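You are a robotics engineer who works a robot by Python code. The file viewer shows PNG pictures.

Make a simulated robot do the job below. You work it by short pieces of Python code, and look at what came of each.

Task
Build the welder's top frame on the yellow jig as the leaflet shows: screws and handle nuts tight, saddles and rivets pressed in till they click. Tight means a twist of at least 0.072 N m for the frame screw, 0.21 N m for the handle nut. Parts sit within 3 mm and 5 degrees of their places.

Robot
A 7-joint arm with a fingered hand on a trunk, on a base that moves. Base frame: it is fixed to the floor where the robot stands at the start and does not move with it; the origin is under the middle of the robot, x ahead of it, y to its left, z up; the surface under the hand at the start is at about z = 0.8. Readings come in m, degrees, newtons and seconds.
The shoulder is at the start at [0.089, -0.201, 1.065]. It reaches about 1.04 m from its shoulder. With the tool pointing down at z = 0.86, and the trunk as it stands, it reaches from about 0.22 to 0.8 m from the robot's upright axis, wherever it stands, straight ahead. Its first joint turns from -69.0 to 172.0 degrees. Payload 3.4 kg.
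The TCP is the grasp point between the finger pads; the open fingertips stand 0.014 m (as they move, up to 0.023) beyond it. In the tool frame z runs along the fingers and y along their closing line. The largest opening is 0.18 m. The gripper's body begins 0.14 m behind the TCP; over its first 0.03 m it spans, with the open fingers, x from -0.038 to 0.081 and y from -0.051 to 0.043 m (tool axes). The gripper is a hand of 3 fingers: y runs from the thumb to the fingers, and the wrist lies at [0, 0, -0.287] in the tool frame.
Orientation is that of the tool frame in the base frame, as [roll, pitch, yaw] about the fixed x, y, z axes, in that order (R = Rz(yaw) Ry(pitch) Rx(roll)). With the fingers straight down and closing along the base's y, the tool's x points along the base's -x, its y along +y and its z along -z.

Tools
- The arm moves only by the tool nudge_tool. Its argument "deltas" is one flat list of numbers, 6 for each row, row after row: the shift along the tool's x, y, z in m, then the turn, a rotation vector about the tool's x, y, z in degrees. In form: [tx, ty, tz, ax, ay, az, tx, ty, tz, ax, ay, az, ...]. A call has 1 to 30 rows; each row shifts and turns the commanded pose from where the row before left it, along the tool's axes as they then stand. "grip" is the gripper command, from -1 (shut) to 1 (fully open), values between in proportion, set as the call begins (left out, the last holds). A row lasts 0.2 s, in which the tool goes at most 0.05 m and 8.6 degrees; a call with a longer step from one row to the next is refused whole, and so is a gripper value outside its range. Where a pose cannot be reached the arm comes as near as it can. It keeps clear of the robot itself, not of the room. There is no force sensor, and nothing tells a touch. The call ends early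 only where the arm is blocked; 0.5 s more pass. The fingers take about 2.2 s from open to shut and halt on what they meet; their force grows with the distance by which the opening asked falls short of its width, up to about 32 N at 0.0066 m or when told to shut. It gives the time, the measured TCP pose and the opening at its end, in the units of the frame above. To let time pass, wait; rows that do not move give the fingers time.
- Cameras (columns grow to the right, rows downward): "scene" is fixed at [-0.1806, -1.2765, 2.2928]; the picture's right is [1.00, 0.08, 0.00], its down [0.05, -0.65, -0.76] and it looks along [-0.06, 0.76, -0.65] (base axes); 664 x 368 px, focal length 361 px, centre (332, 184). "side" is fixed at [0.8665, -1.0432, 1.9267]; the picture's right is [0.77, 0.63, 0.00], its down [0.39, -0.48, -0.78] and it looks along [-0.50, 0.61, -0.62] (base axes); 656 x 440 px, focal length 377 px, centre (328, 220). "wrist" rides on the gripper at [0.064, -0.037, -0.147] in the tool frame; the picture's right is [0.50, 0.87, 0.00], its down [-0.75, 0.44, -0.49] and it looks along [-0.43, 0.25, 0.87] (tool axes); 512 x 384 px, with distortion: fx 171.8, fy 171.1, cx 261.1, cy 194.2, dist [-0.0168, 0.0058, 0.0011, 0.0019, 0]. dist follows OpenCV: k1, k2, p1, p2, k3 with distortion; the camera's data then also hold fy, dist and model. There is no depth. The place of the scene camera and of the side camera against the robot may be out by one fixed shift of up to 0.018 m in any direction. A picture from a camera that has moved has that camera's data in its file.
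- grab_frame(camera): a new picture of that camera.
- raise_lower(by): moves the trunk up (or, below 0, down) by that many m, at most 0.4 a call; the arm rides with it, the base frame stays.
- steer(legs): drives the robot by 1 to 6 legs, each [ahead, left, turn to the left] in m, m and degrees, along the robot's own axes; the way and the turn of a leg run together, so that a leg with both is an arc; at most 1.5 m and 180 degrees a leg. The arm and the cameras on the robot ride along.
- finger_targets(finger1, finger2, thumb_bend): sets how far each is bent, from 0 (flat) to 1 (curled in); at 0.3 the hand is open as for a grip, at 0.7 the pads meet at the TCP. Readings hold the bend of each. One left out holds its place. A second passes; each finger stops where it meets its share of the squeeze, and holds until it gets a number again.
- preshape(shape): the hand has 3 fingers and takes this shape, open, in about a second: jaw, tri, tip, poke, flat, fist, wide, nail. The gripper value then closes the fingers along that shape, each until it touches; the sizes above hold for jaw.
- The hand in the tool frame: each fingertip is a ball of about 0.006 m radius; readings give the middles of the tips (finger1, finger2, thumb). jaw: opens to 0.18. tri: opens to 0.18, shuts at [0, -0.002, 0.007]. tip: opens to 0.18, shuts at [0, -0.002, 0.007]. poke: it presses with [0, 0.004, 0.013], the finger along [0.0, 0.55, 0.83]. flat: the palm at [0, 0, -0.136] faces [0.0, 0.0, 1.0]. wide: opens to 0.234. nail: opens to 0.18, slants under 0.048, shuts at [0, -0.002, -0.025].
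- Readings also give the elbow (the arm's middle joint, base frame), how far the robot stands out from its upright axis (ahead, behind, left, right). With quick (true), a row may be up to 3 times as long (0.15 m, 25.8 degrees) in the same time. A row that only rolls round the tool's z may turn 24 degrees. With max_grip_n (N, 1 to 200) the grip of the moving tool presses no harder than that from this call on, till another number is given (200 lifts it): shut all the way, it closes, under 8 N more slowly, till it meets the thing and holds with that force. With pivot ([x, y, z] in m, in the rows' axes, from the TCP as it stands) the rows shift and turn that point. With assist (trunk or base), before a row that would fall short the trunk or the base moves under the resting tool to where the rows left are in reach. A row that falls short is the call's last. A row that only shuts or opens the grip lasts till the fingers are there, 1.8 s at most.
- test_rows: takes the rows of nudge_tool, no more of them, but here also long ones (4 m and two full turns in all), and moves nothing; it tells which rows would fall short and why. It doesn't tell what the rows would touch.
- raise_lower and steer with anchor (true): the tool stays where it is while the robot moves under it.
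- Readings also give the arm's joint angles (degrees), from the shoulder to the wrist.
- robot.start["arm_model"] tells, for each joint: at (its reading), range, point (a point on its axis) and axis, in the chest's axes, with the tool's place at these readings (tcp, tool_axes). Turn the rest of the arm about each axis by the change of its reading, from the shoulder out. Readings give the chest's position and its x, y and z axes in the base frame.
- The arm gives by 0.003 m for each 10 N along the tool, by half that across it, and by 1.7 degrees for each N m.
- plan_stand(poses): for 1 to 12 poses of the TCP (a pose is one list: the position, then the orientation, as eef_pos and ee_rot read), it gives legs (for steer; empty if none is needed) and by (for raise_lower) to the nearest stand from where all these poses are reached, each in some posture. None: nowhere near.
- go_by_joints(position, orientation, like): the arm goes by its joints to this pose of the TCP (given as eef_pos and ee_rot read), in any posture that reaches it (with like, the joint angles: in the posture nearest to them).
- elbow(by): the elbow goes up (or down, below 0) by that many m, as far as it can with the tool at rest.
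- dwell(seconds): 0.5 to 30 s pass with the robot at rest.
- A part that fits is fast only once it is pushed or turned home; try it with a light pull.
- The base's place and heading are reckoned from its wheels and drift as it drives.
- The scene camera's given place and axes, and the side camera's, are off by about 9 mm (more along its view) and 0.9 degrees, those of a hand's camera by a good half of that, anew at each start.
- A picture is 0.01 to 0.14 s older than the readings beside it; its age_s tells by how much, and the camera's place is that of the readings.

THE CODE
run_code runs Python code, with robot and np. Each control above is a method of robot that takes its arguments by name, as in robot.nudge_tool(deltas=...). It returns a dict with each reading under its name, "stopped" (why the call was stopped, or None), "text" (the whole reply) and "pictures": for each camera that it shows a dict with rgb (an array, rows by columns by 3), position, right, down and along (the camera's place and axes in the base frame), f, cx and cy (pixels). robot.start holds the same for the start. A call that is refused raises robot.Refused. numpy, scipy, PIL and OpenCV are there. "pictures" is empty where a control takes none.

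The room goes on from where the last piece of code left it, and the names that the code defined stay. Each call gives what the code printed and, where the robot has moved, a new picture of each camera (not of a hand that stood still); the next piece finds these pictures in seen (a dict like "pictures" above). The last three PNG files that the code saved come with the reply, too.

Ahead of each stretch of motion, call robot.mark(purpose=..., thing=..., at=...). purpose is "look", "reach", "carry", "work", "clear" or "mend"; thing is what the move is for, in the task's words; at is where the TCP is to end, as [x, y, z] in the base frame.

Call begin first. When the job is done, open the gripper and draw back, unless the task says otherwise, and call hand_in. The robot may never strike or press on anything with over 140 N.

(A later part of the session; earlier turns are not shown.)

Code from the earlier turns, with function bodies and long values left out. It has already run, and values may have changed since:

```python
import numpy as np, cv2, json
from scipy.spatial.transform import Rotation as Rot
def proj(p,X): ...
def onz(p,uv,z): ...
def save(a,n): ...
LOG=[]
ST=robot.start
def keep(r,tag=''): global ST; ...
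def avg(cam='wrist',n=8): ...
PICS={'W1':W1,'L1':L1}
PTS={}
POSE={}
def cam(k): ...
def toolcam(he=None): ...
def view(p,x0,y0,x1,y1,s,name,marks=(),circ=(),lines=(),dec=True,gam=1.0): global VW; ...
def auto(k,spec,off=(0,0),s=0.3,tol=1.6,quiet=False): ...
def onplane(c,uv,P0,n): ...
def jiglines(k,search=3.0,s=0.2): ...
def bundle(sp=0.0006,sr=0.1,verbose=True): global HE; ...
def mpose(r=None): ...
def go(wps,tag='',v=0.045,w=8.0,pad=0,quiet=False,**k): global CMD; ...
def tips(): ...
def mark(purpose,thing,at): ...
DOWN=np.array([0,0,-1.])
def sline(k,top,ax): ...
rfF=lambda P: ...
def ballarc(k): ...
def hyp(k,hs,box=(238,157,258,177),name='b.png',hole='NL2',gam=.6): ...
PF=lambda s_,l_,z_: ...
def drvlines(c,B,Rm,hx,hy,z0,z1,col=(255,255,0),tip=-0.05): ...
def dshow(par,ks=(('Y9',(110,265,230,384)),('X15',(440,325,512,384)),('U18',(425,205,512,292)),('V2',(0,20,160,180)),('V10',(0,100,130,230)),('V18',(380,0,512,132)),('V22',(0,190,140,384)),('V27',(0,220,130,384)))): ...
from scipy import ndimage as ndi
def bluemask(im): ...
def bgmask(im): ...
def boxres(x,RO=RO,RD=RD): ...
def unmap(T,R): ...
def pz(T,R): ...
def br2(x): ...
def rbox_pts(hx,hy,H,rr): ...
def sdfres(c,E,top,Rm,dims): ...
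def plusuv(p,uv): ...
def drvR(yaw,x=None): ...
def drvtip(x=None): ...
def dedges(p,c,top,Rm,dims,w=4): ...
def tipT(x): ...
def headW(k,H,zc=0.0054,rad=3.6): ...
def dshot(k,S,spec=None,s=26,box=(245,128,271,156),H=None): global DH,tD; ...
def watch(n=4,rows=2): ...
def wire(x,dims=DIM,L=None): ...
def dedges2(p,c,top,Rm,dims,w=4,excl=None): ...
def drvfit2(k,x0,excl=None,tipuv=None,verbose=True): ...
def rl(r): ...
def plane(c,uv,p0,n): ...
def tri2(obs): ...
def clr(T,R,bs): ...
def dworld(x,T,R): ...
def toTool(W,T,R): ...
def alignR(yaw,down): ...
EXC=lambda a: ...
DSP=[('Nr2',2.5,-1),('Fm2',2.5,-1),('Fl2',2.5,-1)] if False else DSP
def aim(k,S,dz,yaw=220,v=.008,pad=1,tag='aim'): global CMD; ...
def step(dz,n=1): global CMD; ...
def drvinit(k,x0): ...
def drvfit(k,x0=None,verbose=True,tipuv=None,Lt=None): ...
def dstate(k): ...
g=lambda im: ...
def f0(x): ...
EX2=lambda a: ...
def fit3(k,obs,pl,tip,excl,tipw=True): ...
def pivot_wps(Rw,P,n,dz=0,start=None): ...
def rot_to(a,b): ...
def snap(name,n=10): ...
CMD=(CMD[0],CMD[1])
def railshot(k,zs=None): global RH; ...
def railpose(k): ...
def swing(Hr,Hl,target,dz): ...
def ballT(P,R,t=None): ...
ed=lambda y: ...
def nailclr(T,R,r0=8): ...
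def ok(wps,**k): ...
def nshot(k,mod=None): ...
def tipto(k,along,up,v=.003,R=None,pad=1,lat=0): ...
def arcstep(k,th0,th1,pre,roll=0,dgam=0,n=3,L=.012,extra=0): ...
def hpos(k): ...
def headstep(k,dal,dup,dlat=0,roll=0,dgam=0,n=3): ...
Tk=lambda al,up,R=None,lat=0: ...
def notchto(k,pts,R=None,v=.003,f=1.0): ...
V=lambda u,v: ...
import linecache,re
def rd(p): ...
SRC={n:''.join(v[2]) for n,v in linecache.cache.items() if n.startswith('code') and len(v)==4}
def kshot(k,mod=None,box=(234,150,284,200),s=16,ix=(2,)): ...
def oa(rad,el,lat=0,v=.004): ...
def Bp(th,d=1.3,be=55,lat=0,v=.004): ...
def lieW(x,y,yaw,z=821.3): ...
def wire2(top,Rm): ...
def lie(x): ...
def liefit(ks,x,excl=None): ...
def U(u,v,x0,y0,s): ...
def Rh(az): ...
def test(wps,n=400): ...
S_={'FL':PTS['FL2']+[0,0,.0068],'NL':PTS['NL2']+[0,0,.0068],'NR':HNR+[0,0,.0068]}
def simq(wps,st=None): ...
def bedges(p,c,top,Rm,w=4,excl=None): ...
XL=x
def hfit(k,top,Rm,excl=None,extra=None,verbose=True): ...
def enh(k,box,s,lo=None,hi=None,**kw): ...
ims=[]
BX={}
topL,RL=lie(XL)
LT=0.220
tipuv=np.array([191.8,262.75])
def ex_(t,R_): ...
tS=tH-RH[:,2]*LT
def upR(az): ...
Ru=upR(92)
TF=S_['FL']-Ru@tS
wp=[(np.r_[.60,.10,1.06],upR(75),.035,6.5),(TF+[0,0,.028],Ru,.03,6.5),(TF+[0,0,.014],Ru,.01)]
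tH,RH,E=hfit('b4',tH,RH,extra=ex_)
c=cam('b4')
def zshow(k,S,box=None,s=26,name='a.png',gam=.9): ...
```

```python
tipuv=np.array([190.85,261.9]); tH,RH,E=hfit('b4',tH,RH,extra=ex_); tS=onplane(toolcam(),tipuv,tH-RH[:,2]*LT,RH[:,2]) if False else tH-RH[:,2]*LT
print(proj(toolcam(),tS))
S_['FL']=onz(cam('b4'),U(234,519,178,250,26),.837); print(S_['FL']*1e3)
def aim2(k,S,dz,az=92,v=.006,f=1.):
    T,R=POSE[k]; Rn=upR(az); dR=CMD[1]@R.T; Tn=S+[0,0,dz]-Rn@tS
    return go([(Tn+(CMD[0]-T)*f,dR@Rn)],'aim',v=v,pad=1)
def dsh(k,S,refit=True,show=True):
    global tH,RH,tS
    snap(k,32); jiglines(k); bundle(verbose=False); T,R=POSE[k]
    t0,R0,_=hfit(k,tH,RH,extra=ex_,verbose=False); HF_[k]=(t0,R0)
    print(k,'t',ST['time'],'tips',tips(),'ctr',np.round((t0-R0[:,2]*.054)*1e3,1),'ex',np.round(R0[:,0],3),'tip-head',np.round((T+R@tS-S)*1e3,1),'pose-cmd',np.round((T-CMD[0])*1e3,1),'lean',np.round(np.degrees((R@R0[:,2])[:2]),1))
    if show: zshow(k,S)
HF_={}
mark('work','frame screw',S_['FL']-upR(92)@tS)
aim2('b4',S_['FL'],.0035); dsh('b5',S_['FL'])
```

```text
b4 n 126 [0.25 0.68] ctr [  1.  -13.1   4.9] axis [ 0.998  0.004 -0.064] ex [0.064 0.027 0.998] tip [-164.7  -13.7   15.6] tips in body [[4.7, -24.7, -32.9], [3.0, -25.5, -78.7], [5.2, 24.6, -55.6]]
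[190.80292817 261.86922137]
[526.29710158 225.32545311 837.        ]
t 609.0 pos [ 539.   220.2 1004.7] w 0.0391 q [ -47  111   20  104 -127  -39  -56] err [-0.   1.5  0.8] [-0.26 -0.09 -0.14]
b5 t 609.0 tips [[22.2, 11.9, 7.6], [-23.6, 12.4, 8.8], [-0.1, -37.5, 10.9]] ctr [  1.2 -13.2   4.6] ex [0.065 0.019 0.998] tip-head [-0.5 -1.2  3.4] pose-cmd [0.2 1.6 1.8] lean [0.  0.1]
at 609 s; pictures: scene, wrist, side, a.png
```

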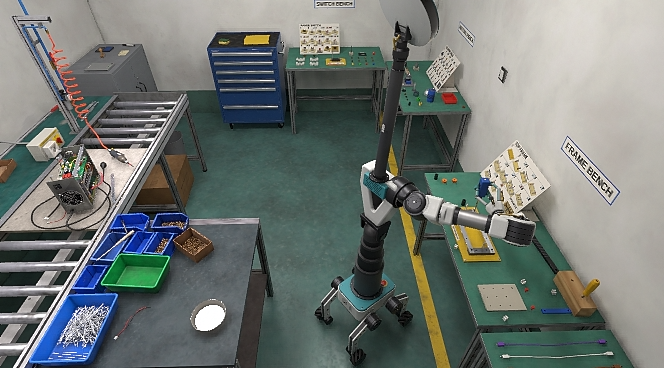

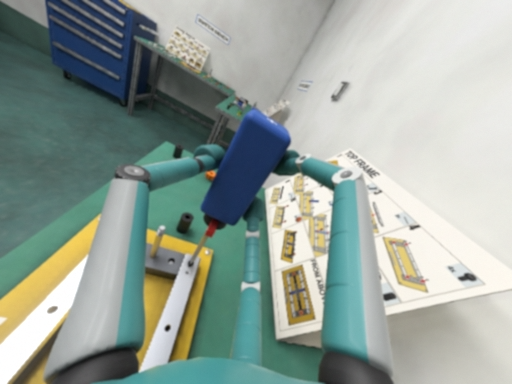

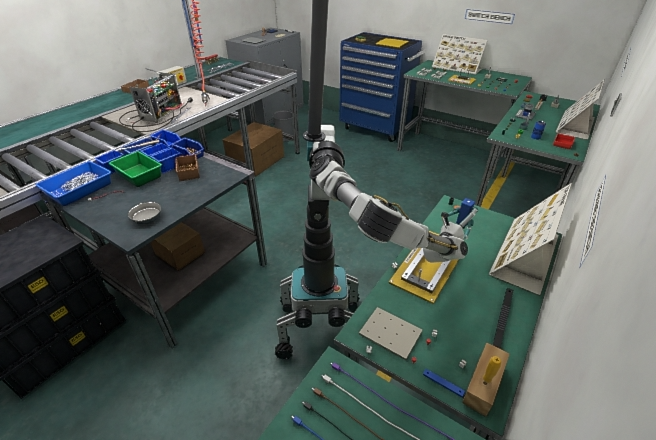

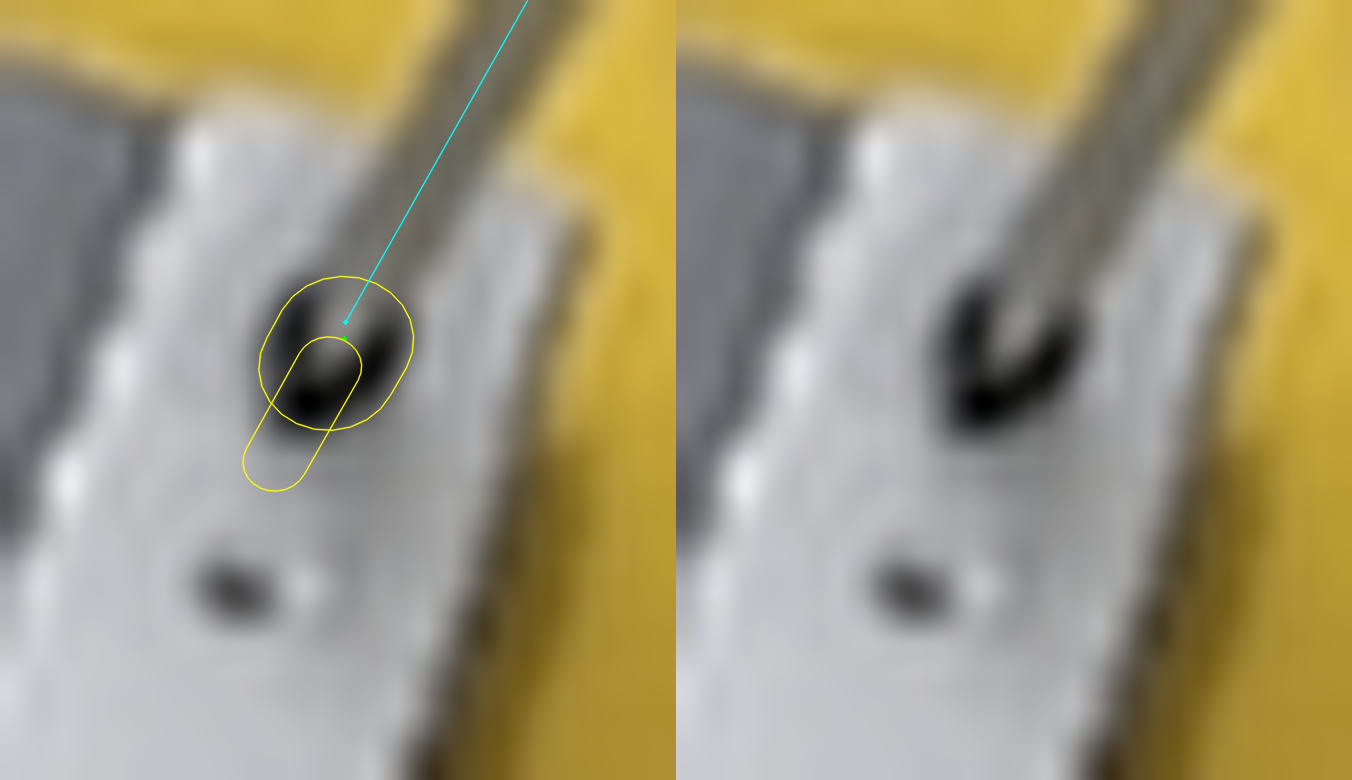

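```python
ix=[i for i,(t,r) in enumerate(LOG) if t=='st']
print(ix[0],ix[-1],len(ix))
for i in range(ix[0]-8,ix[-1]+5):
    t,r=LOG[i]; print(i,t,r['time'],np.round(np.array(r['eef_pos'])*1e3,1),np.round(r['ee_rot'],1),r['gripper_width'],rl(r)[1][:2],rl(r)[2])
for n in sorted(SRC,key=lambda s:int(re.sub(r'\D','',s) or 0)):
    if re.search(r'[^a-z]step\(-|step\(\-',SRC[n]) : print('##',n,SRC[n][-420:])
```

```text
295 313 12
287 c 455.7 [ 854.9 -234.6  941.2] [-178.9   -0.7 -135.2] 0.0471 [0.2, -0.5] [6.9, 5.6, 4.8]
288 hold 456.2 [ 854.9 -234.6  941.2] [-178.8   -0.7 -135.2] 0.0471 [0.2, -0.5] [6.9, 5.6, 4.8]
289 Z23 459.6 [ 853.6 -231.7 1026.8] [-178.9   -0.9 -135.1] 0.0455 [-1.7, 1.0] [5.5, 7.3, 5.8]
290 Z24 463.7 [553.8 -50.5 999.9] [ 179.9    0.9 -140.1] 0.0441 [-1.6, 1.6] [7.1, 7.5, 6.6]
291 hold 464.5 [553.7 -50.4 999.9] [ 179.9    1.  -140.1] 0.0437 [-2.4, 1.6] [6.8, 7.1, 5.1]
292 hold 465.0 [553.7 -50.4 999.9] [ 180.     0.9 -140. ] 0.0437 [-1.5, 1.6] [6.1, 7.1, 5.1]
293 aim 466.1 [556.  -54.6 978.8] [ 180.     0.8 -140. ] 0.0434 [-1.5, 1.6] [6.1, 7.1, 5.1]
294 Z27 467.7 [556.5 -55.2 968.5] [ 180.     0.9 -140.1] 0.0434 [-1.5, 2.3] [6.1, 6.7, 5.1]
295 st 468.1 [556.9 -55.2 968.2] [-179.9    0.9 -139.9] 0.0434 [-1.5, 2.3] [6.1, 6.7, 5.1]
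296 st 468.9 [557.  -55.4 967.5] [-179.9    0.9 -139.9] 0.0438 [-1.5, 1.9] [6.1, 6.3, 5.1]
297 st 469.8 [556.6 -55.9 966.1] [-179.9    0.9 -139.8] 0.0446 [-0.7, 2.5] [6.0, 6.5, 5.1]
298 st 470.7 [556.6 -55.2 965.4] [ 179.9    0.8 -140. ] 0.0442 [1.0, 3.7] [4.9, 4.6, 4.6]
299 st 471.6 [556.2 -54.8 965. ] [ 179.9    0.7 -140. ] 0.0442 [-0.3, 1.9] [6.0, 5.1, 5.4]
300 st 472.4 [554.8 -55.6 965. ] [ 179.8    0.6 -140. ] 0.0409 [2.6, -7.7] [6.1, 5.4, 4.1]
301 st 473.3 [556.3 -56.5 963.7] [ 179.8    0.6 -140.1] 0.0412 [4.5, -0.8] [5.1, 7.2, 3.9]
302 st 474.2 [556.8 -56.  963.5] [ 179.5    0.6 -140. ] 0.0412 [6.2, 2.6] [4.6, 5.9, 3.9]
303 st 475.1 [556.1 -55.8 962.8] [ 179.7    0.4 -140.3] 0.0392 [3.6, -3.6] [6.3, 6.1, 3.4]
304 ft 476.0 [556.8 -54.9 968.4] [ 179.5    0.9 -140. ] 0.0185 [1.2, 0.9] [12.1, 13.0, 8.0]
305 hold 477.0 [556.8 -55.8 967.1] [ 179.6    0.8 -140. ] 0.0215 [-4.5, -5.0] [11.6, 13.1, 7.1]
306  479.4 [556.9 -55.1 964. ] [ 179.8    0.7 -140.2] 0.0057 [7.6, 12.9] [11.7, 15.5, 8.6]
307 st 480.1 [556.3 -55.7 965.7] [ 179.9    0.6 -140.3] 0.0 [8.4, 18.4] [11.2, 16.6, 6.9]
308 Z32 482.0 [573.9 -69.3 966.5] [ 171.    -0.6 -140.5] 0.0 [9.1, 20.0] [11.5, 16.1, 6.9]
309 st 482.6 [572.2 -70.4 964. ] [ 170.9   -0.7 -140.5] 0.0 [9.1, 20.0] [11.5, 16.1, 6.9]
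310 ft 483.9 [572.1 -70.2 963.7] [ 170.9   -0.7 -140.4] 0.0344 [0.3, 0.3] [8.1, 8.1, 8.3]
311 A0 486.5 [450.3  12.3 878.6] [-179.8   -0.3  -80.9] 0.054 [-0.5, -0.1] [7.4, 8.0, 8.2]
312 a1 488.1 [450.1  12.4 835.4] [-179.8   -0.3  -80.9] 0.054 [-0.5, -0.1] [7.4, 8.0, 8.2]
313 st 488.4 [449.7  12.2 835.1] [-179.8   -0.3  -80.9] 0.054 [-0.5, -0.1] [7.4, 8.0, 8.2]
314 ft 489.8 [449.6  12.1 834.9] [-179.8   -0.3  -80.9] 0.0207 [-0.1, 0.6] [6.9, 6.9, 10.3]
315 hold 490.4 [449.7  10.3 834.8] [-179.8   -0.3  -80.9] 0.0205 [0.9, -0.2] [6.4, 6.5, 9.8]
316 a3 491.6 [449.9  11.6 840.8] [179.8  -1.6 -80.9] 0.0205 [1.9, -0.6] [7.3, 7.2, 9.8]
317 a4 493.3 [437.4  12.  841.9] [-179.8   -2.1  -84.7] 0.02 [1.9, -0.6] [7.3, 7.2, 9.8]
## code301  %s rad %s w %.1f yaw %.2f xy'%(o['t'],o['z'],o['e'],lat[:2],rad,o['w'],o['yaw']),np.round((Tm-CMD[0])[:2]*1e3,1)); return o
w0=ST['gripper_width']*1e3; n=0
for i in range(8):
    e=(mpose()[0]-CMD[0])[2]*1e3
    o=step(-np.clip(4.4-e,0,2.0)*1e-3)
    if o['e']>3.8: n+=1
    if abs(o['lat'])>6 or abs(o['w']-w0)>2.5 or n>=3: break
o=step(+(o['e']-0.8)*1e-3+.001)
dshot('Z28',S,box=(243,128,269,155),s=26); print(rl(ST))
## code311 o=step(-.0012)
ft(0.587,0.58,0.627); print(rl(ST))
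k='Z33'; snap(k,12)
a=view(PICS[k],180,110,340,320,5,None,gam=.7,marks=[(proj(c,np.array(t)),(0,255,255)) for t in ST['fingertips']])
b=view(PICS[k],245,135,275,170,30,None,gam=.9); save(np.hstack([a,b]),'a.png')
## code319 SE[k]; tc=toolcam(); global RH
    for n in RH: RH[n]=blob(PICS[k],RH[n],4.0 if n in 'ohir' else 3.2,-1)
    return c
k='a2'; snap(k,16); jiglines(k); bundle(verbose=[k]); c=cam(k)
RH={n:blob(PICS[k],proj(c,HN[n]),4.0 if n in 'ohir' else 3.2,-1) for n in HN}
print({n:np.round(onz(c,RH[n],.8298)*1e3,1).tolist() for n in RH})
save(view(PICS[k],170,60,350,300,5,None,gam=.9,marks=[(RH[n],(255,0,0)) for n in RH]),'a.png')
at 609 s; pictures: none, as the robot has not moved
```

```python
go([(CMD[0]+[.0006,.0010,-.0012],CMD[1],.002),(CMD[0]+[.0006,.0010,-.0046],CMD[1],.002)],'b6'); dsh('b6',S_['FL'])
```

```text
t 609.8 pos [ 539.8  222.7 1000.7] w 0.0391 q [ -49  111   20  103 -126  -40  -57] err [0.1 3.  1.4] [-0.26 -0.09 -0.24]
b6 t 609.8 tips [[22.2, 11.9, 7.6], [-23.6, 12.2, 8.6], [-0.1, -37.5, 10.9]] ctr [  1.6 -13.3   4.8] ex [0.063 0.017 0.998] tip-head [-0.2  0.5 -0.7] pose-cmd [0.  2.4 2.4] lean [0.1 0.3]
at 610 s; pictures: scene, wrist, side, a.png
```

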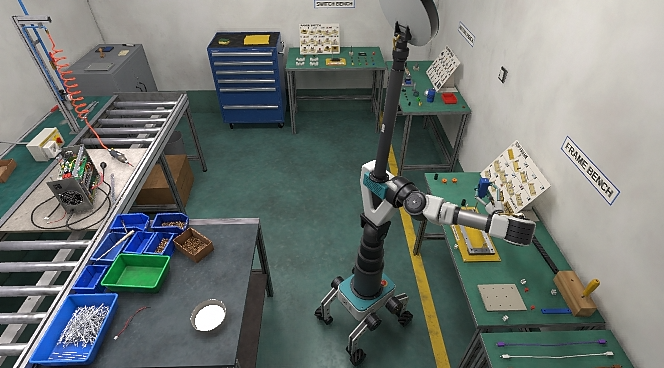

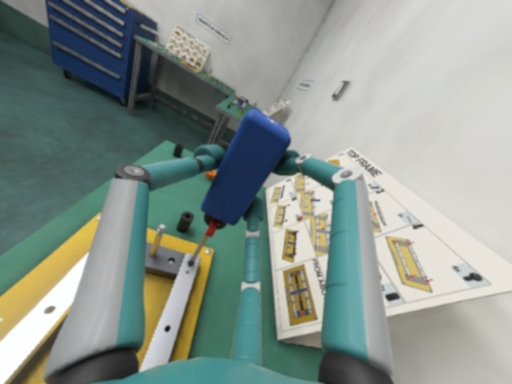

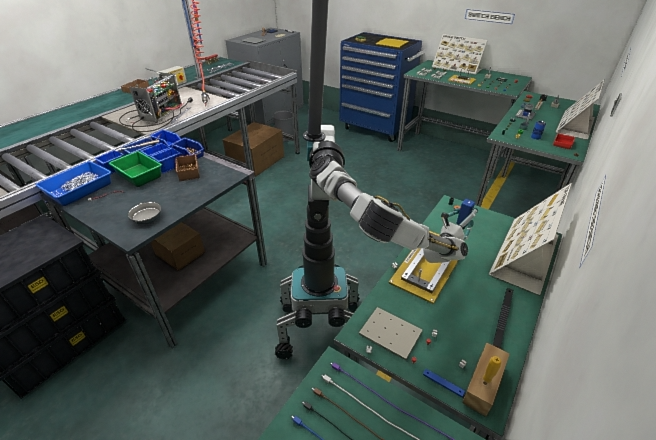

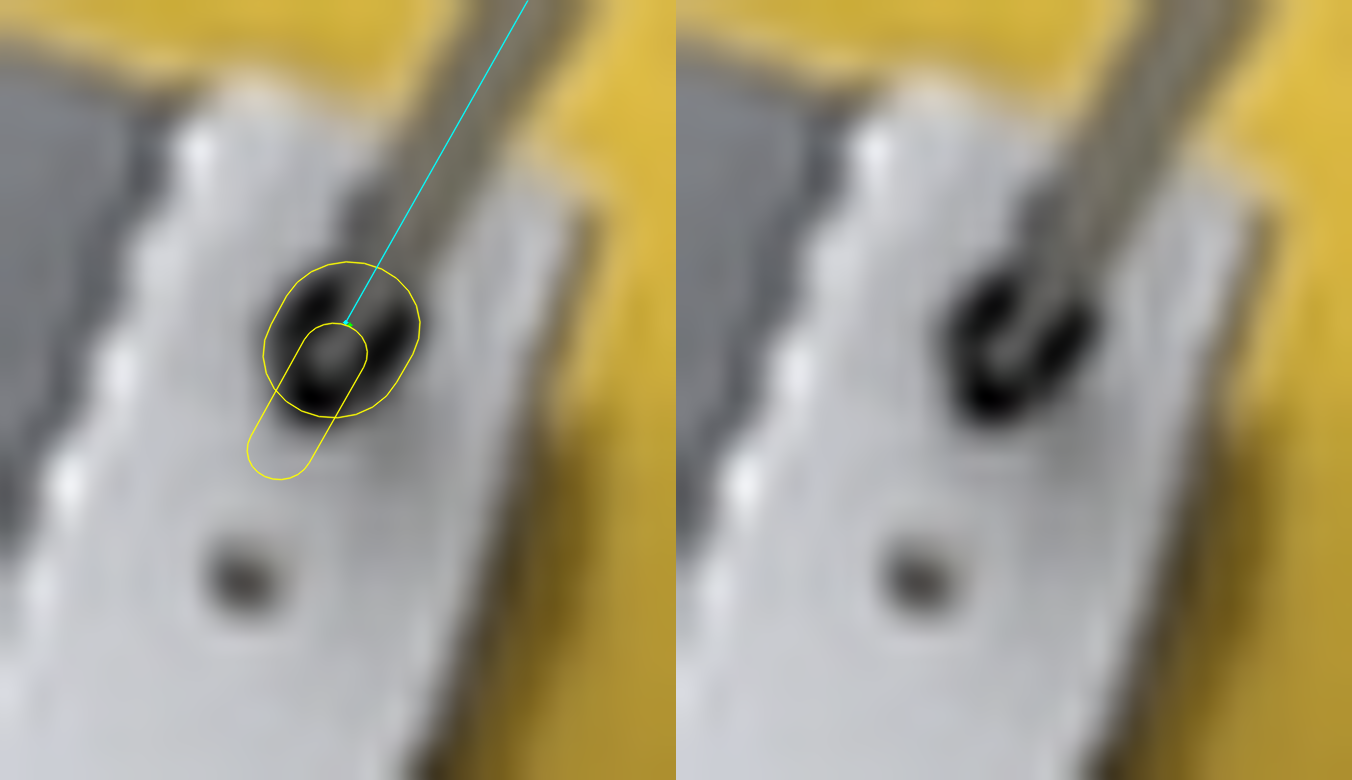

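```python
def bcen(p):
    im=p['f32'][100:235,195:300]; w=np.clip(((im[...,2]-im[...,1])/(im[...,2]+10)-.1)/.25,0,1)*(im[...,2]>35)
    lab,n=ndi.label(w>.05); i=np.argmax(np.bincount(lab.ravel())[1:])+1; w=w*(lab==i); yy,xx=np.mgrid[100:235,195:300]
    m=np.array([(w*xx).sum(),(w*yy).sum()])/w.sum(); C=np.cov(np.c_[xx.ravel(),yy.ravel()].T,aweights=w.ravel()); e=np.linalg.eigh(C)[1][:,1]
    return np.r_[m,np.degrees(np.arctan(e[0]/e[1])),w.sum()]
def feed(dz,ref,n=1,dxy=(0,0)):
    global CMD
    T,R=CMD; d3=np.array([dxy[0],dxy[1],dz]); d=R.T@d3/n; r=keep(robot.nudge_tool(deltas=(list(d)+[0,0,0])*n),'feed'); CMD=(T+d3,R)
    p=avg('wrist',4); b=bcen(p)-ref['b']; Tm,Rm=mpose(); sx=(b[0]*.49-b[1]*.87)*1.0; sy=b[0]*.87+b[1]*.49
    o=dict(t=r['time'],dz=(Tm[2]-ref['z'])*1e3,e=(Tm-CMD[0])[2]*1e3,sx=sx,sy=sy,ang=b[2],area=b[3]/ref['b'][3])
    print('t %.1f hand %.1f err %.1f slide %.1f tip %.1f side %.1f ang %.1f area %.3f'%(o['t'],o['dz'],o['e'],sx,o['dz']+sx,sy,o['ang'],o['area']),tips(),np.round((Tm-CMD[0])[:2]*1e3,1),np.round(np.degrees(Rot.from_matrix(Rm@R.T).as_rotvec()),1)); return o
REF=dict(b=bcen(PICS['b6']),z=mpose()[0][2]); print(REF,bcen(PICS['b5']),bcen(PICS['b4']))
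for i in range(3): o=feed(-.0015,REF)
dsh('b7',S_['FL'])
```

```text
{'b': array([ 245.24150678,  165.87086502,  -28.90270819, 5230.56835938]), 'z': np.float64(1.0007397016213928)} [ 245.13642096  166.22329573  -29.09735946 5216.62451172] [ 245.10557069  166.34692204  -29.22207178 5208.953125  ]
t 610.3 hand 0.9 err 3.8 slide 0.5 tip 1.4 side -0.0 ang -0.1 area 0.003 [[22.2, 11.9, 7.6], [-22.7, 12.3, 8.0], [-0.1, -37.5, 10.9]] [1.1 3.2] [-0.2 -0.  -0.2]
t 610.9 hand -1.0 err 3.4 slide 1.0 tip 0.0 side -0.1 ang 0.2 area 0.006 [[22.4, 12.4, 6.4], [-22.7, 12.3, 8.0], [-0.1, -37.5, 10.9]] [-0.1  4. ] [-0.1  0.1 -0.3]
t 611.6 hand -1.5 err 4.4 slide 1.2 tip -0.3 side -0.1 ang 0.2 area 0.008 [[22.4, 12.4, 6.4], [-22.7, 12.3, 8.0], [-0.1, -37.5, 10.9]] [-0.1  4.4] [-0.1  0.1 -0.3]
b7 t 611.6 tips [[22.4, 12.4, 6.4], [-22.7, 12.3, 8.0], [-0.1, -37.5, 10.9]] ctr [  2.6 -13.6   4.9] ex [ 0.058 -0.004  0.998] tip-head [-1.1  1.9 -3. ] pose-cmd [-0.3  3.2  4.5] lean [0.1 0.4]
at 613 s; pictures: scene, wrist, side, a.png
```

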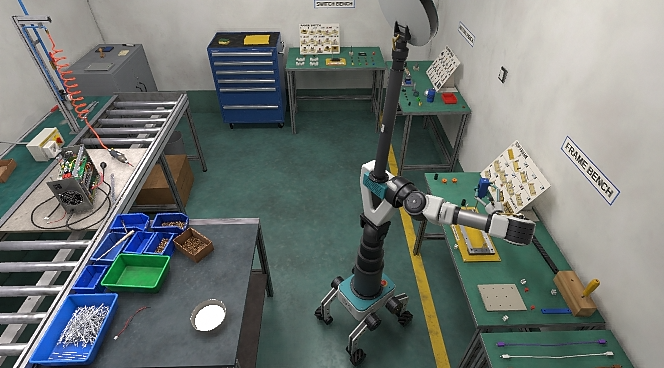

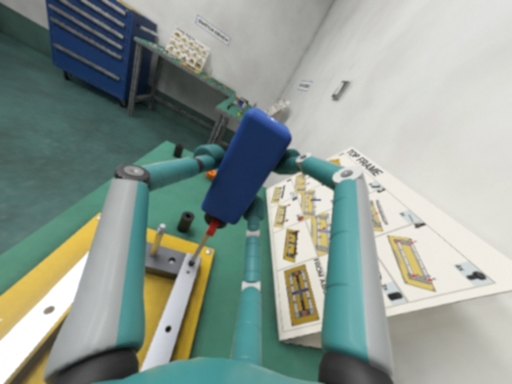

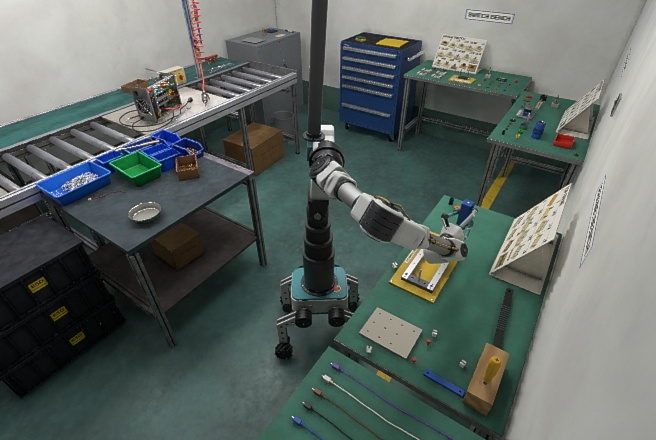

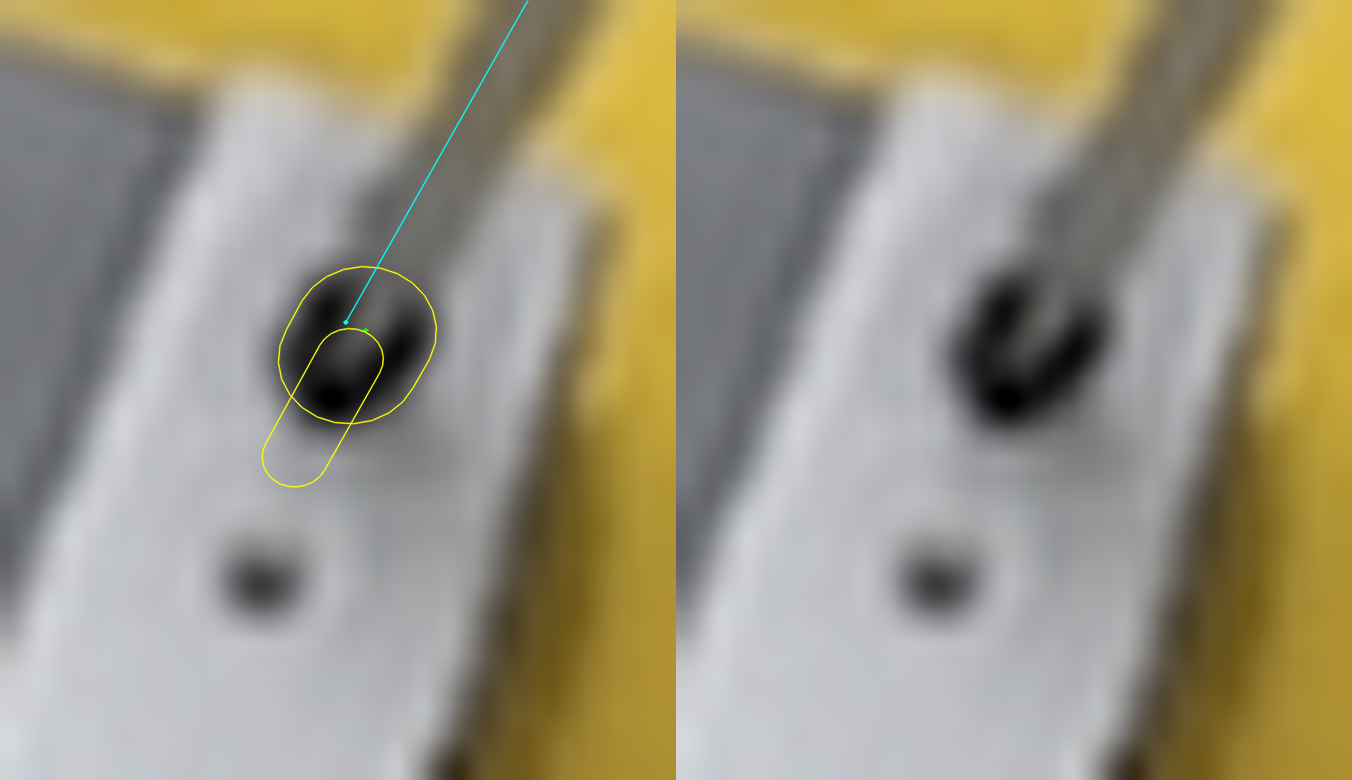

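```python
fs=[]
for i in range(6):
    r=robot.grab_frame(camera='wrist'); fs.append(r['pictures']['wrist']['rgb']); 
print(r.keys(), r.get('time'), r['text'][:300])
save(np.hstack([cv2.resize(f[225:280,178:222],None,fx=7,fy=7,interpolation=cv2.INTER_CUBIC) for f in fs]),'b.png')
o=feed(0,REF)
dsh('b8',S_['FL'])
```

```text
dict_keys(['stopped', 'text', 'taken', 'pictures']) None taken
t 617.1 hand -3.0 err 2.9 slide 1.0 tip -2.0 side -0.1 ang 0.1 area 0.006 [[22.4, 12.4, 6.4], [-22.7, 12.3, 8.0], [-0.1, -37.5, 10.9]] [0.4 3.1] [-0.1  0.1 -0.1]
b8 t 617.1 tips [[22.4, 12.4, 6.4], [-22.7, 12.3, 8.0], [-0.1, -37.5, 10.9]] ctr [  2.4 -13.6   4.9] ex [0.059 0.003 0.998] tip-head [-0.8  1.2 -4.2] pose-cmd [0.  2.6 3.3] lean [0.1 0.4]
at 619 s; pictures: scene, wrist, side, b.png, a.png
```

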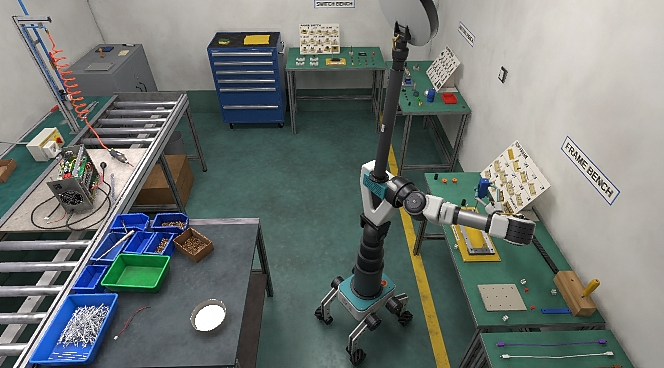

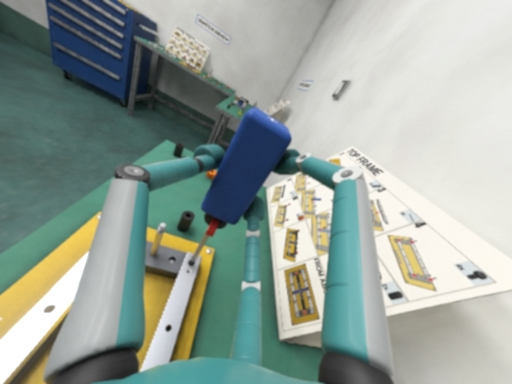

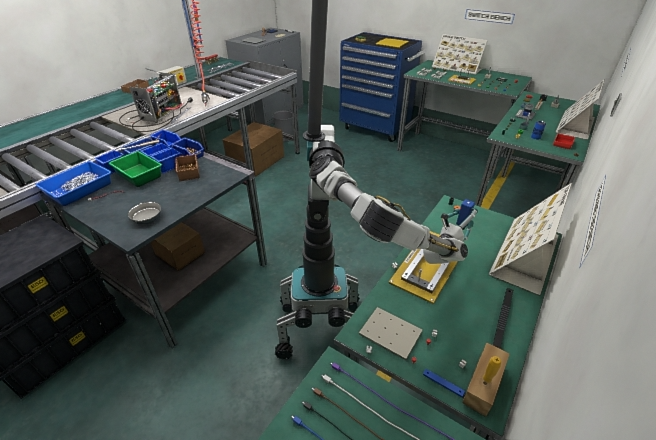

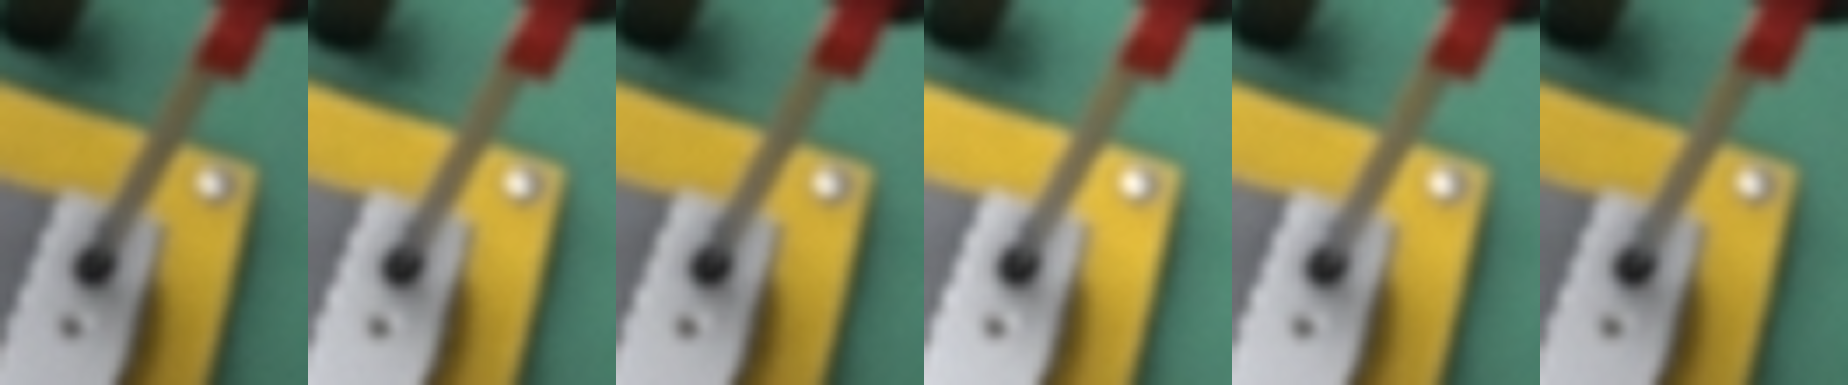

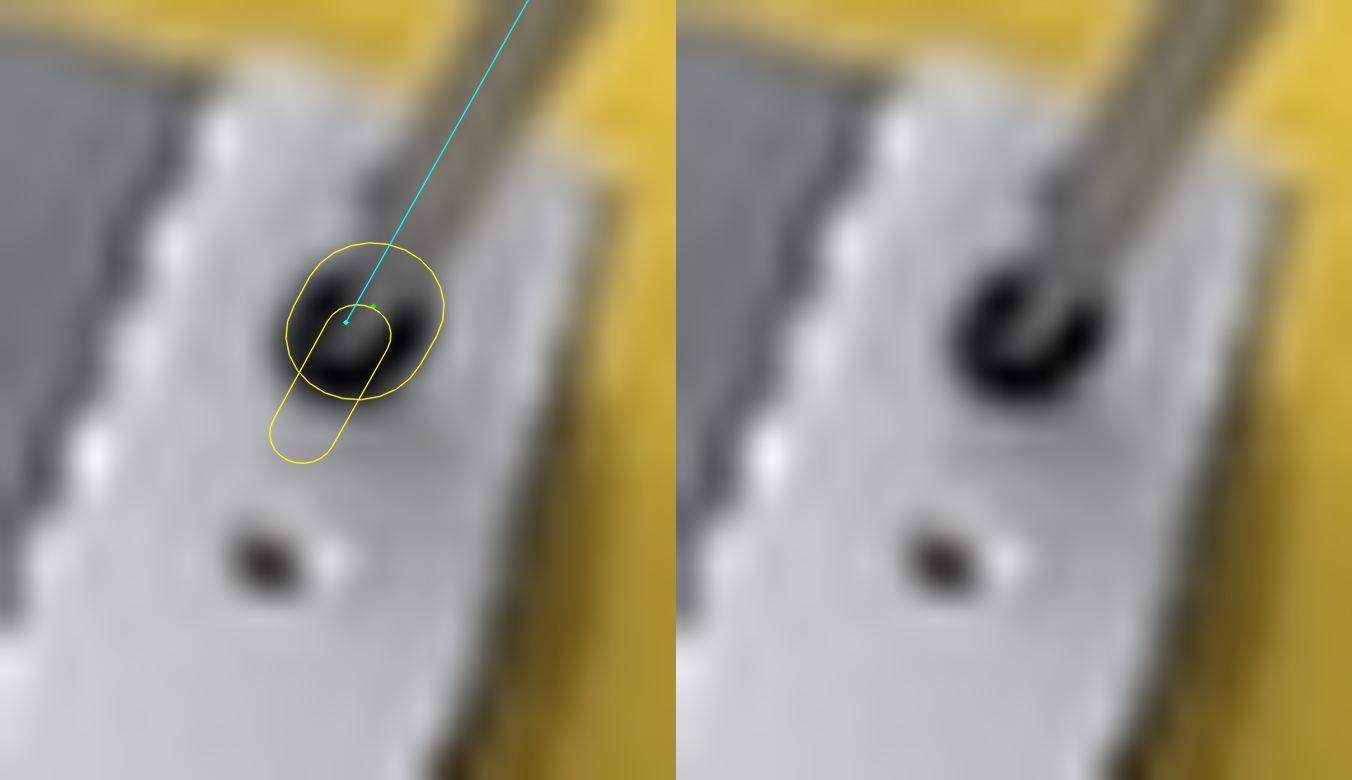

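```python
def rundown(REF,e0=4.3,nmax=16,stall=4):
    H=[]; bad=False
    for i in range(nmax):
        e=(mpose()[0]-CMD[0])[2]*1e3
        o=feed(-np.clip(e0-e+.3,0,1.6)*1e-3,REF); H.append((o['t'],o['dz']+o['sx'],o['e']))
        if abs(o['sy'])>2.5 or abs(o['ang'])>1.8 or abs(o['area'])>.04 or o['sx']>5: print('grip moved'); bad=True; break
        h=np.array(H)
        if len(h)>=stall and h[-1,1]<-3.3 and np.polyfit(h[-stall:,0],h[-stall:,1],1)[0]>-.12 and h[-stall:,2].mean()>3.6: print('stalled'); break
    e=(mpose()[0]-CMD[0])[2]*1e3
    feed((e+1.5)*1e-3,REF); return bad
rundown(REF)
dsh('b9',S_['FL'])
```

```text
t 622.4 hand -4.2 err 3.3 slide 1.2 tip -3.0 side -0.1 ang 0.1 area 0.009 [[22.4, 12.4, 6.4], [-22.7, 12.3, 8.0], [-0.1, -37.5, 10.9]] [-0.6  3.7] [-0.1  0.1 -0.1]
t 623.2 hand -4.7 err 4.1 slide 1.4 tip -3.3 side -0.2 ang 0.5 area 0.009 [[22.4, 12.4, 6.4], [-22.0, 12.5, 8.2], [-0.1, -37.5, 10.9]] [-1.1  3.8] [-0.1  0.2 -0.3]
t 623.8 hand -4.1 err 5.2 slide 1.4 tip -2.7 side -0.2 ang 0.5 area 0.010 [[22.4, 12.4, 6.4], [-22.0, 12.5, 8.2], [-0.1, -37.5, 10.9]] [-0.  3.] [-0.2  0.2 -0.3]
t 624.7 hand -5.2 err 4.1 slide 1.4 tip -3.8 side 3.9 ang -1.0 area -0.001 [[22.3, 16.1, 7.1], [-23.1, 15.8, 7.2], [-0.3, -33.1, 9.1]] [-0.4  1.8] [ 0.   0.2 -0.2]
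grip moved
t 625.7 hand -4.0 err -0.3 slide 0.1 tip -3.9 side 0.0 ang 0.1 area 0.002 [[21.4, 12.1, 6.6], [-22.9, 12.4, 6.9], [0.4, -38.3, 11.0]] [0.2 2.7] [-0.6  0.  -0. ]
b9 t 625.7 tips [[21.4, 12.1, 6.6], [-22.9, 12.4, 6.9], [0.4, -38.3, 11.0]] ctr [  1.6 -13.5   4.6] ex [ 0.064 -0.008  0.998] tip-head [-0.1 -0.4 -5.6] pose-cmd [ 0.4  2.3 -0.2] lean [0.1 0.5]
at 626 s; pictures: scene, wrist, side, a.png
```

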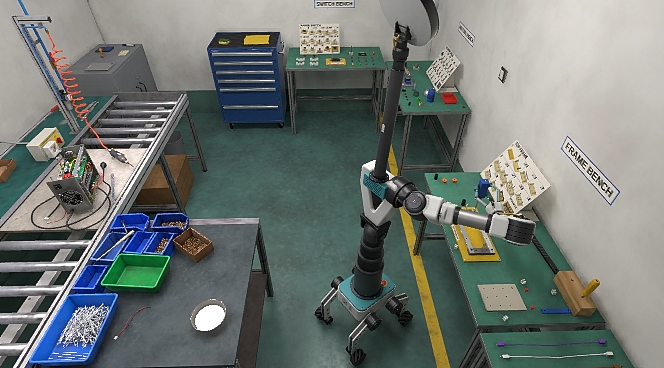

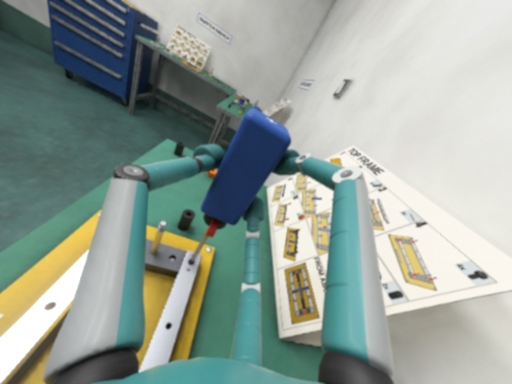

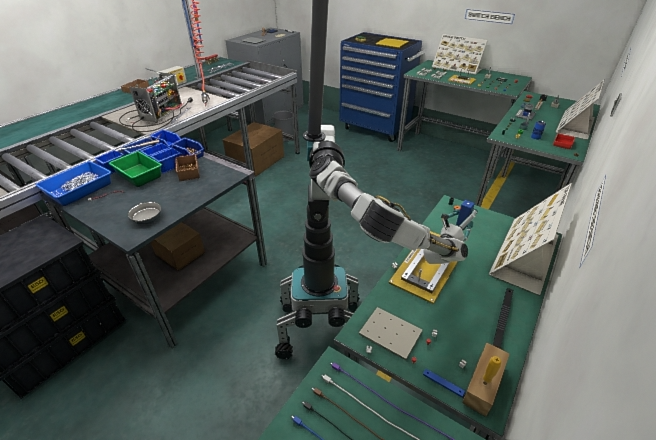

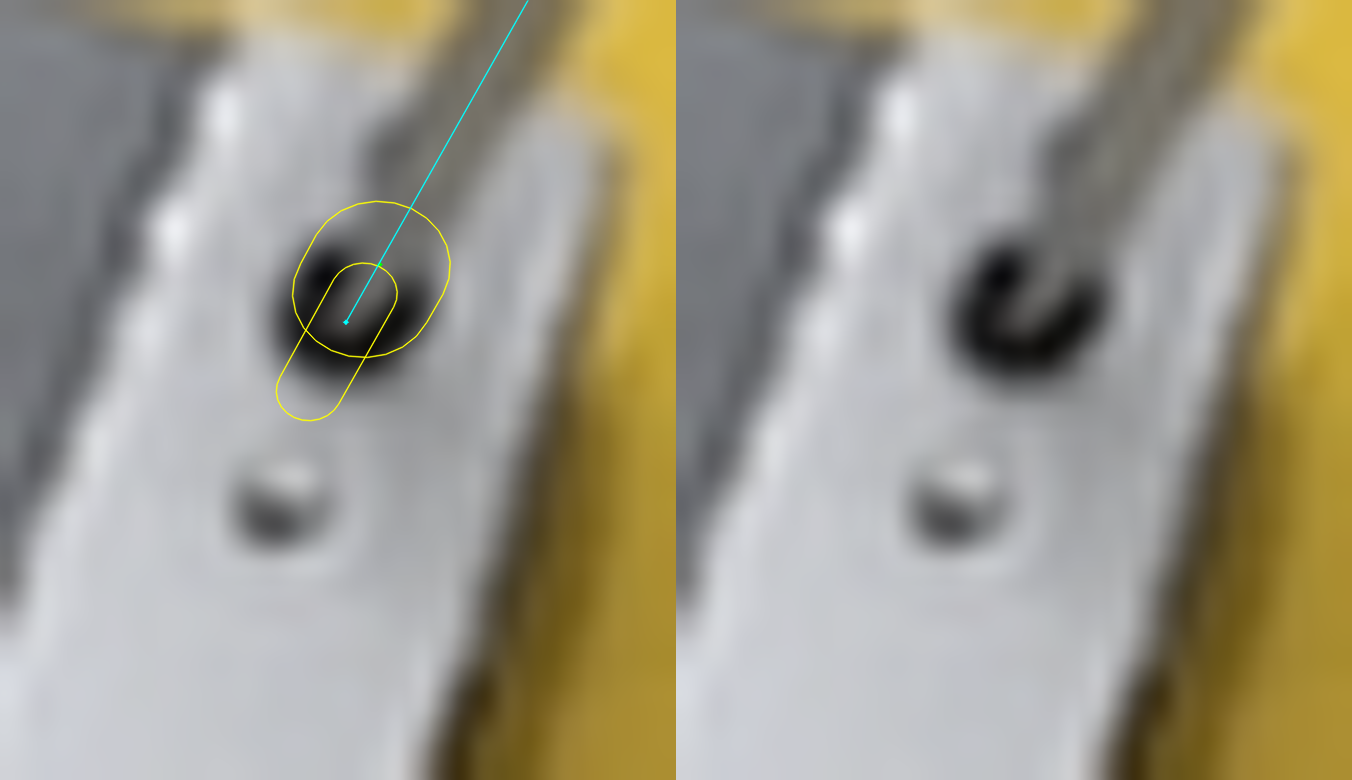

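```python
import time
def watchd(REF,sec=1.0,lim=6):
    t0=time.time(); out=[]
    while time.time()-t0<sec:
        p=robot.grab_frame(camera='wrist')['pictures']['wrist']; b=bcen({'f32':p['rgb'].astype(float)})-REF['b']
        out.append((time.time()-t0,b[0]*.49-b[1]*.87,b[0]*.87+b[1]*.49,b[2],b[3]/REF['b'][3]*100))
        if abs(out[-1][2])>lim or abs(out[-1][4])>6 or out[-1][1]>5: print('limit'); break
    o=np.array(out); print(len(o)); print(np.round(o[::max(1,len(o)//14)].T,1)); return o
o=feed(-.0048,REF)
if abs(o['sy'])<5: w_=watchd(REF,1.0)
o=feed(+.0085,REF)
dsh('b10',S_['FL'])
```

```text
t 626.3 hand -4.1 err 4.4 slide 0.6 tip -3.5 side 0.1 ang 0.1 area 0.003 [[21.4, 12.1, 6.6], [-22.9, 12.4, 6.9], [0.4, -38.3, 11.0]] [-0.7  2.5] [-0.1 -0.1 -0. ]
2
[[0.5 1. ]
 [0.5 0.6]
 [0.  0. ]
 [0.1 0.1]
 [0.5 0.3]]
t 627.0 hand 0.8 err 0.8 slide -0.1 tip 0.7 side -0.8 ang 0.2 area 0.008 [[21.4, 12.1, 6.6], [-22.9, 12.4, 6.9], [0.4, -38.3, 11.0]] [1.2 2. ] [-0.3 -0.2 -0.1]
b10 t 627.0 tips [[21.4, 12.1, 6.6], [-22.9, 12.4, 6.9], [0.4, -38.3, 11.0]] ctr [  1.6 -13.9   4.4] ex [0.065 0.026 0.998] tip-head [ 0.4 -0.   0.5] pose-cmd [0.4 1.9 2.2] lean [-0.2  0.2]
at 627 s; pictures: scene, wrist, side, a.png
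```

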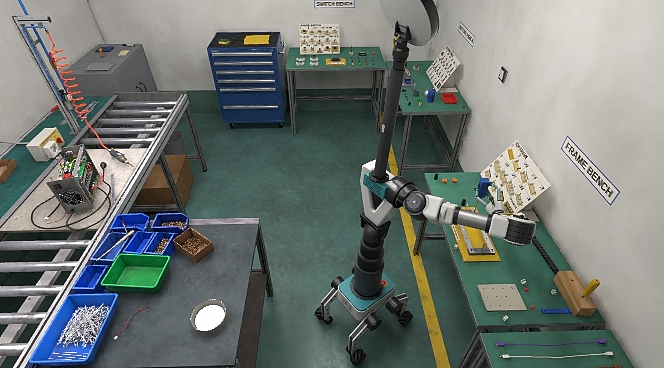

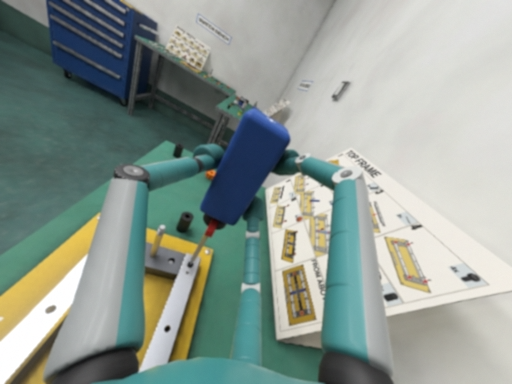

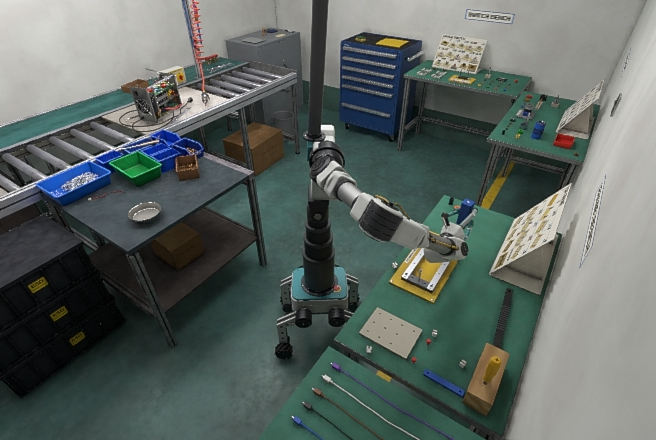

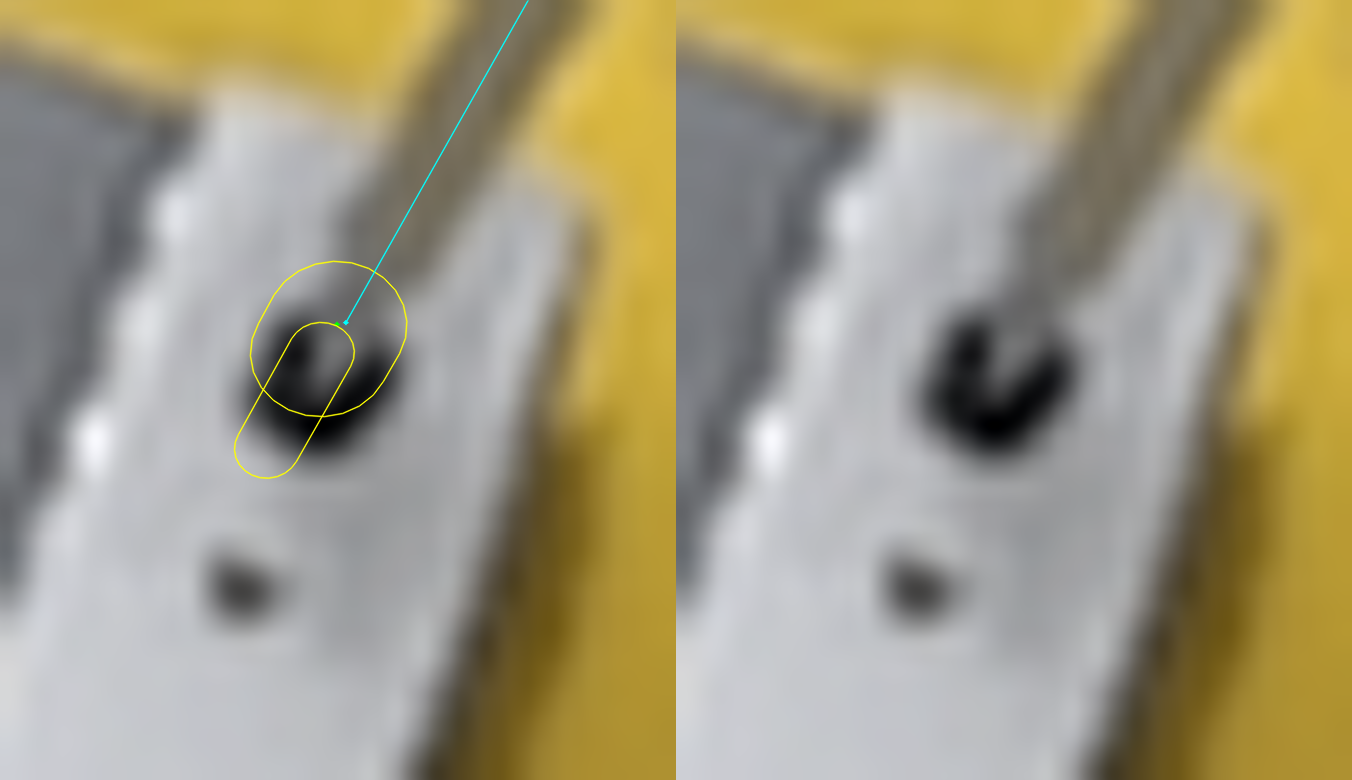

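```python
o=feed(-.0075,REF,n=2,dxy=(-.0002,0))
o=feed(-.0025,REF)
for i in range(3):
    if abs(o['sy'])>4.5 or abs(o['ang'])>2.5 or abs(o['area'])>.05: break
    o=feed(-.0004,REF)
o=feed(+.010,REF)
dsh('b11',S_['FL'])
```

```text
t 627.9 hand -2.1 err 5.4 slide 0.9 tip -1.2 side -1.2 ang 0.7 area 0.016 [[22.2, 10.4, 6.8], [-22.8, 12.2, 7.0], [0.4, -38.3, 11.0]] [-0.4  3.3] [-0.1 -0.  -0.1]
t 628.6 hand -3.4 err 6.6 slide 2.6 tip -0.8 side 6.6 ang -0.9 area -0.000 [[21.6, 18.3, 9.1], [-21.9, 17.5, 9.2], [-0.3, -33.3, 10.5]] [-0.2  3.7] [ 0.1  0.1 -0.1]
t 629.7 hand 0.8 err 0.8 slide -0.5 tip 0.3 side 2.9 ang -2.7 area 0.005 [[19.3, 14.8, 5.7], [-24.0, 13.2, 6.3], [-0.4, -35.9, 11.6]] [-0.1  3. ] [-0.4 -0.1 -0.3]
b11 t 629.7 tips [[19.3, 14.8, 5.7], [-24.0, 13.2, 6.3], [-0.4, -35.9, 11.6]] ctr [  0.9 -10.5   4.3] ex [0.057 0.072 0.996] tip-head [-0.6 -0.4 -0.4] pose-cmd [-0.2  1.7  1.3] lean [2.4 0.7]
at 630 s; pictures: scene, wrist, side, a.png
```

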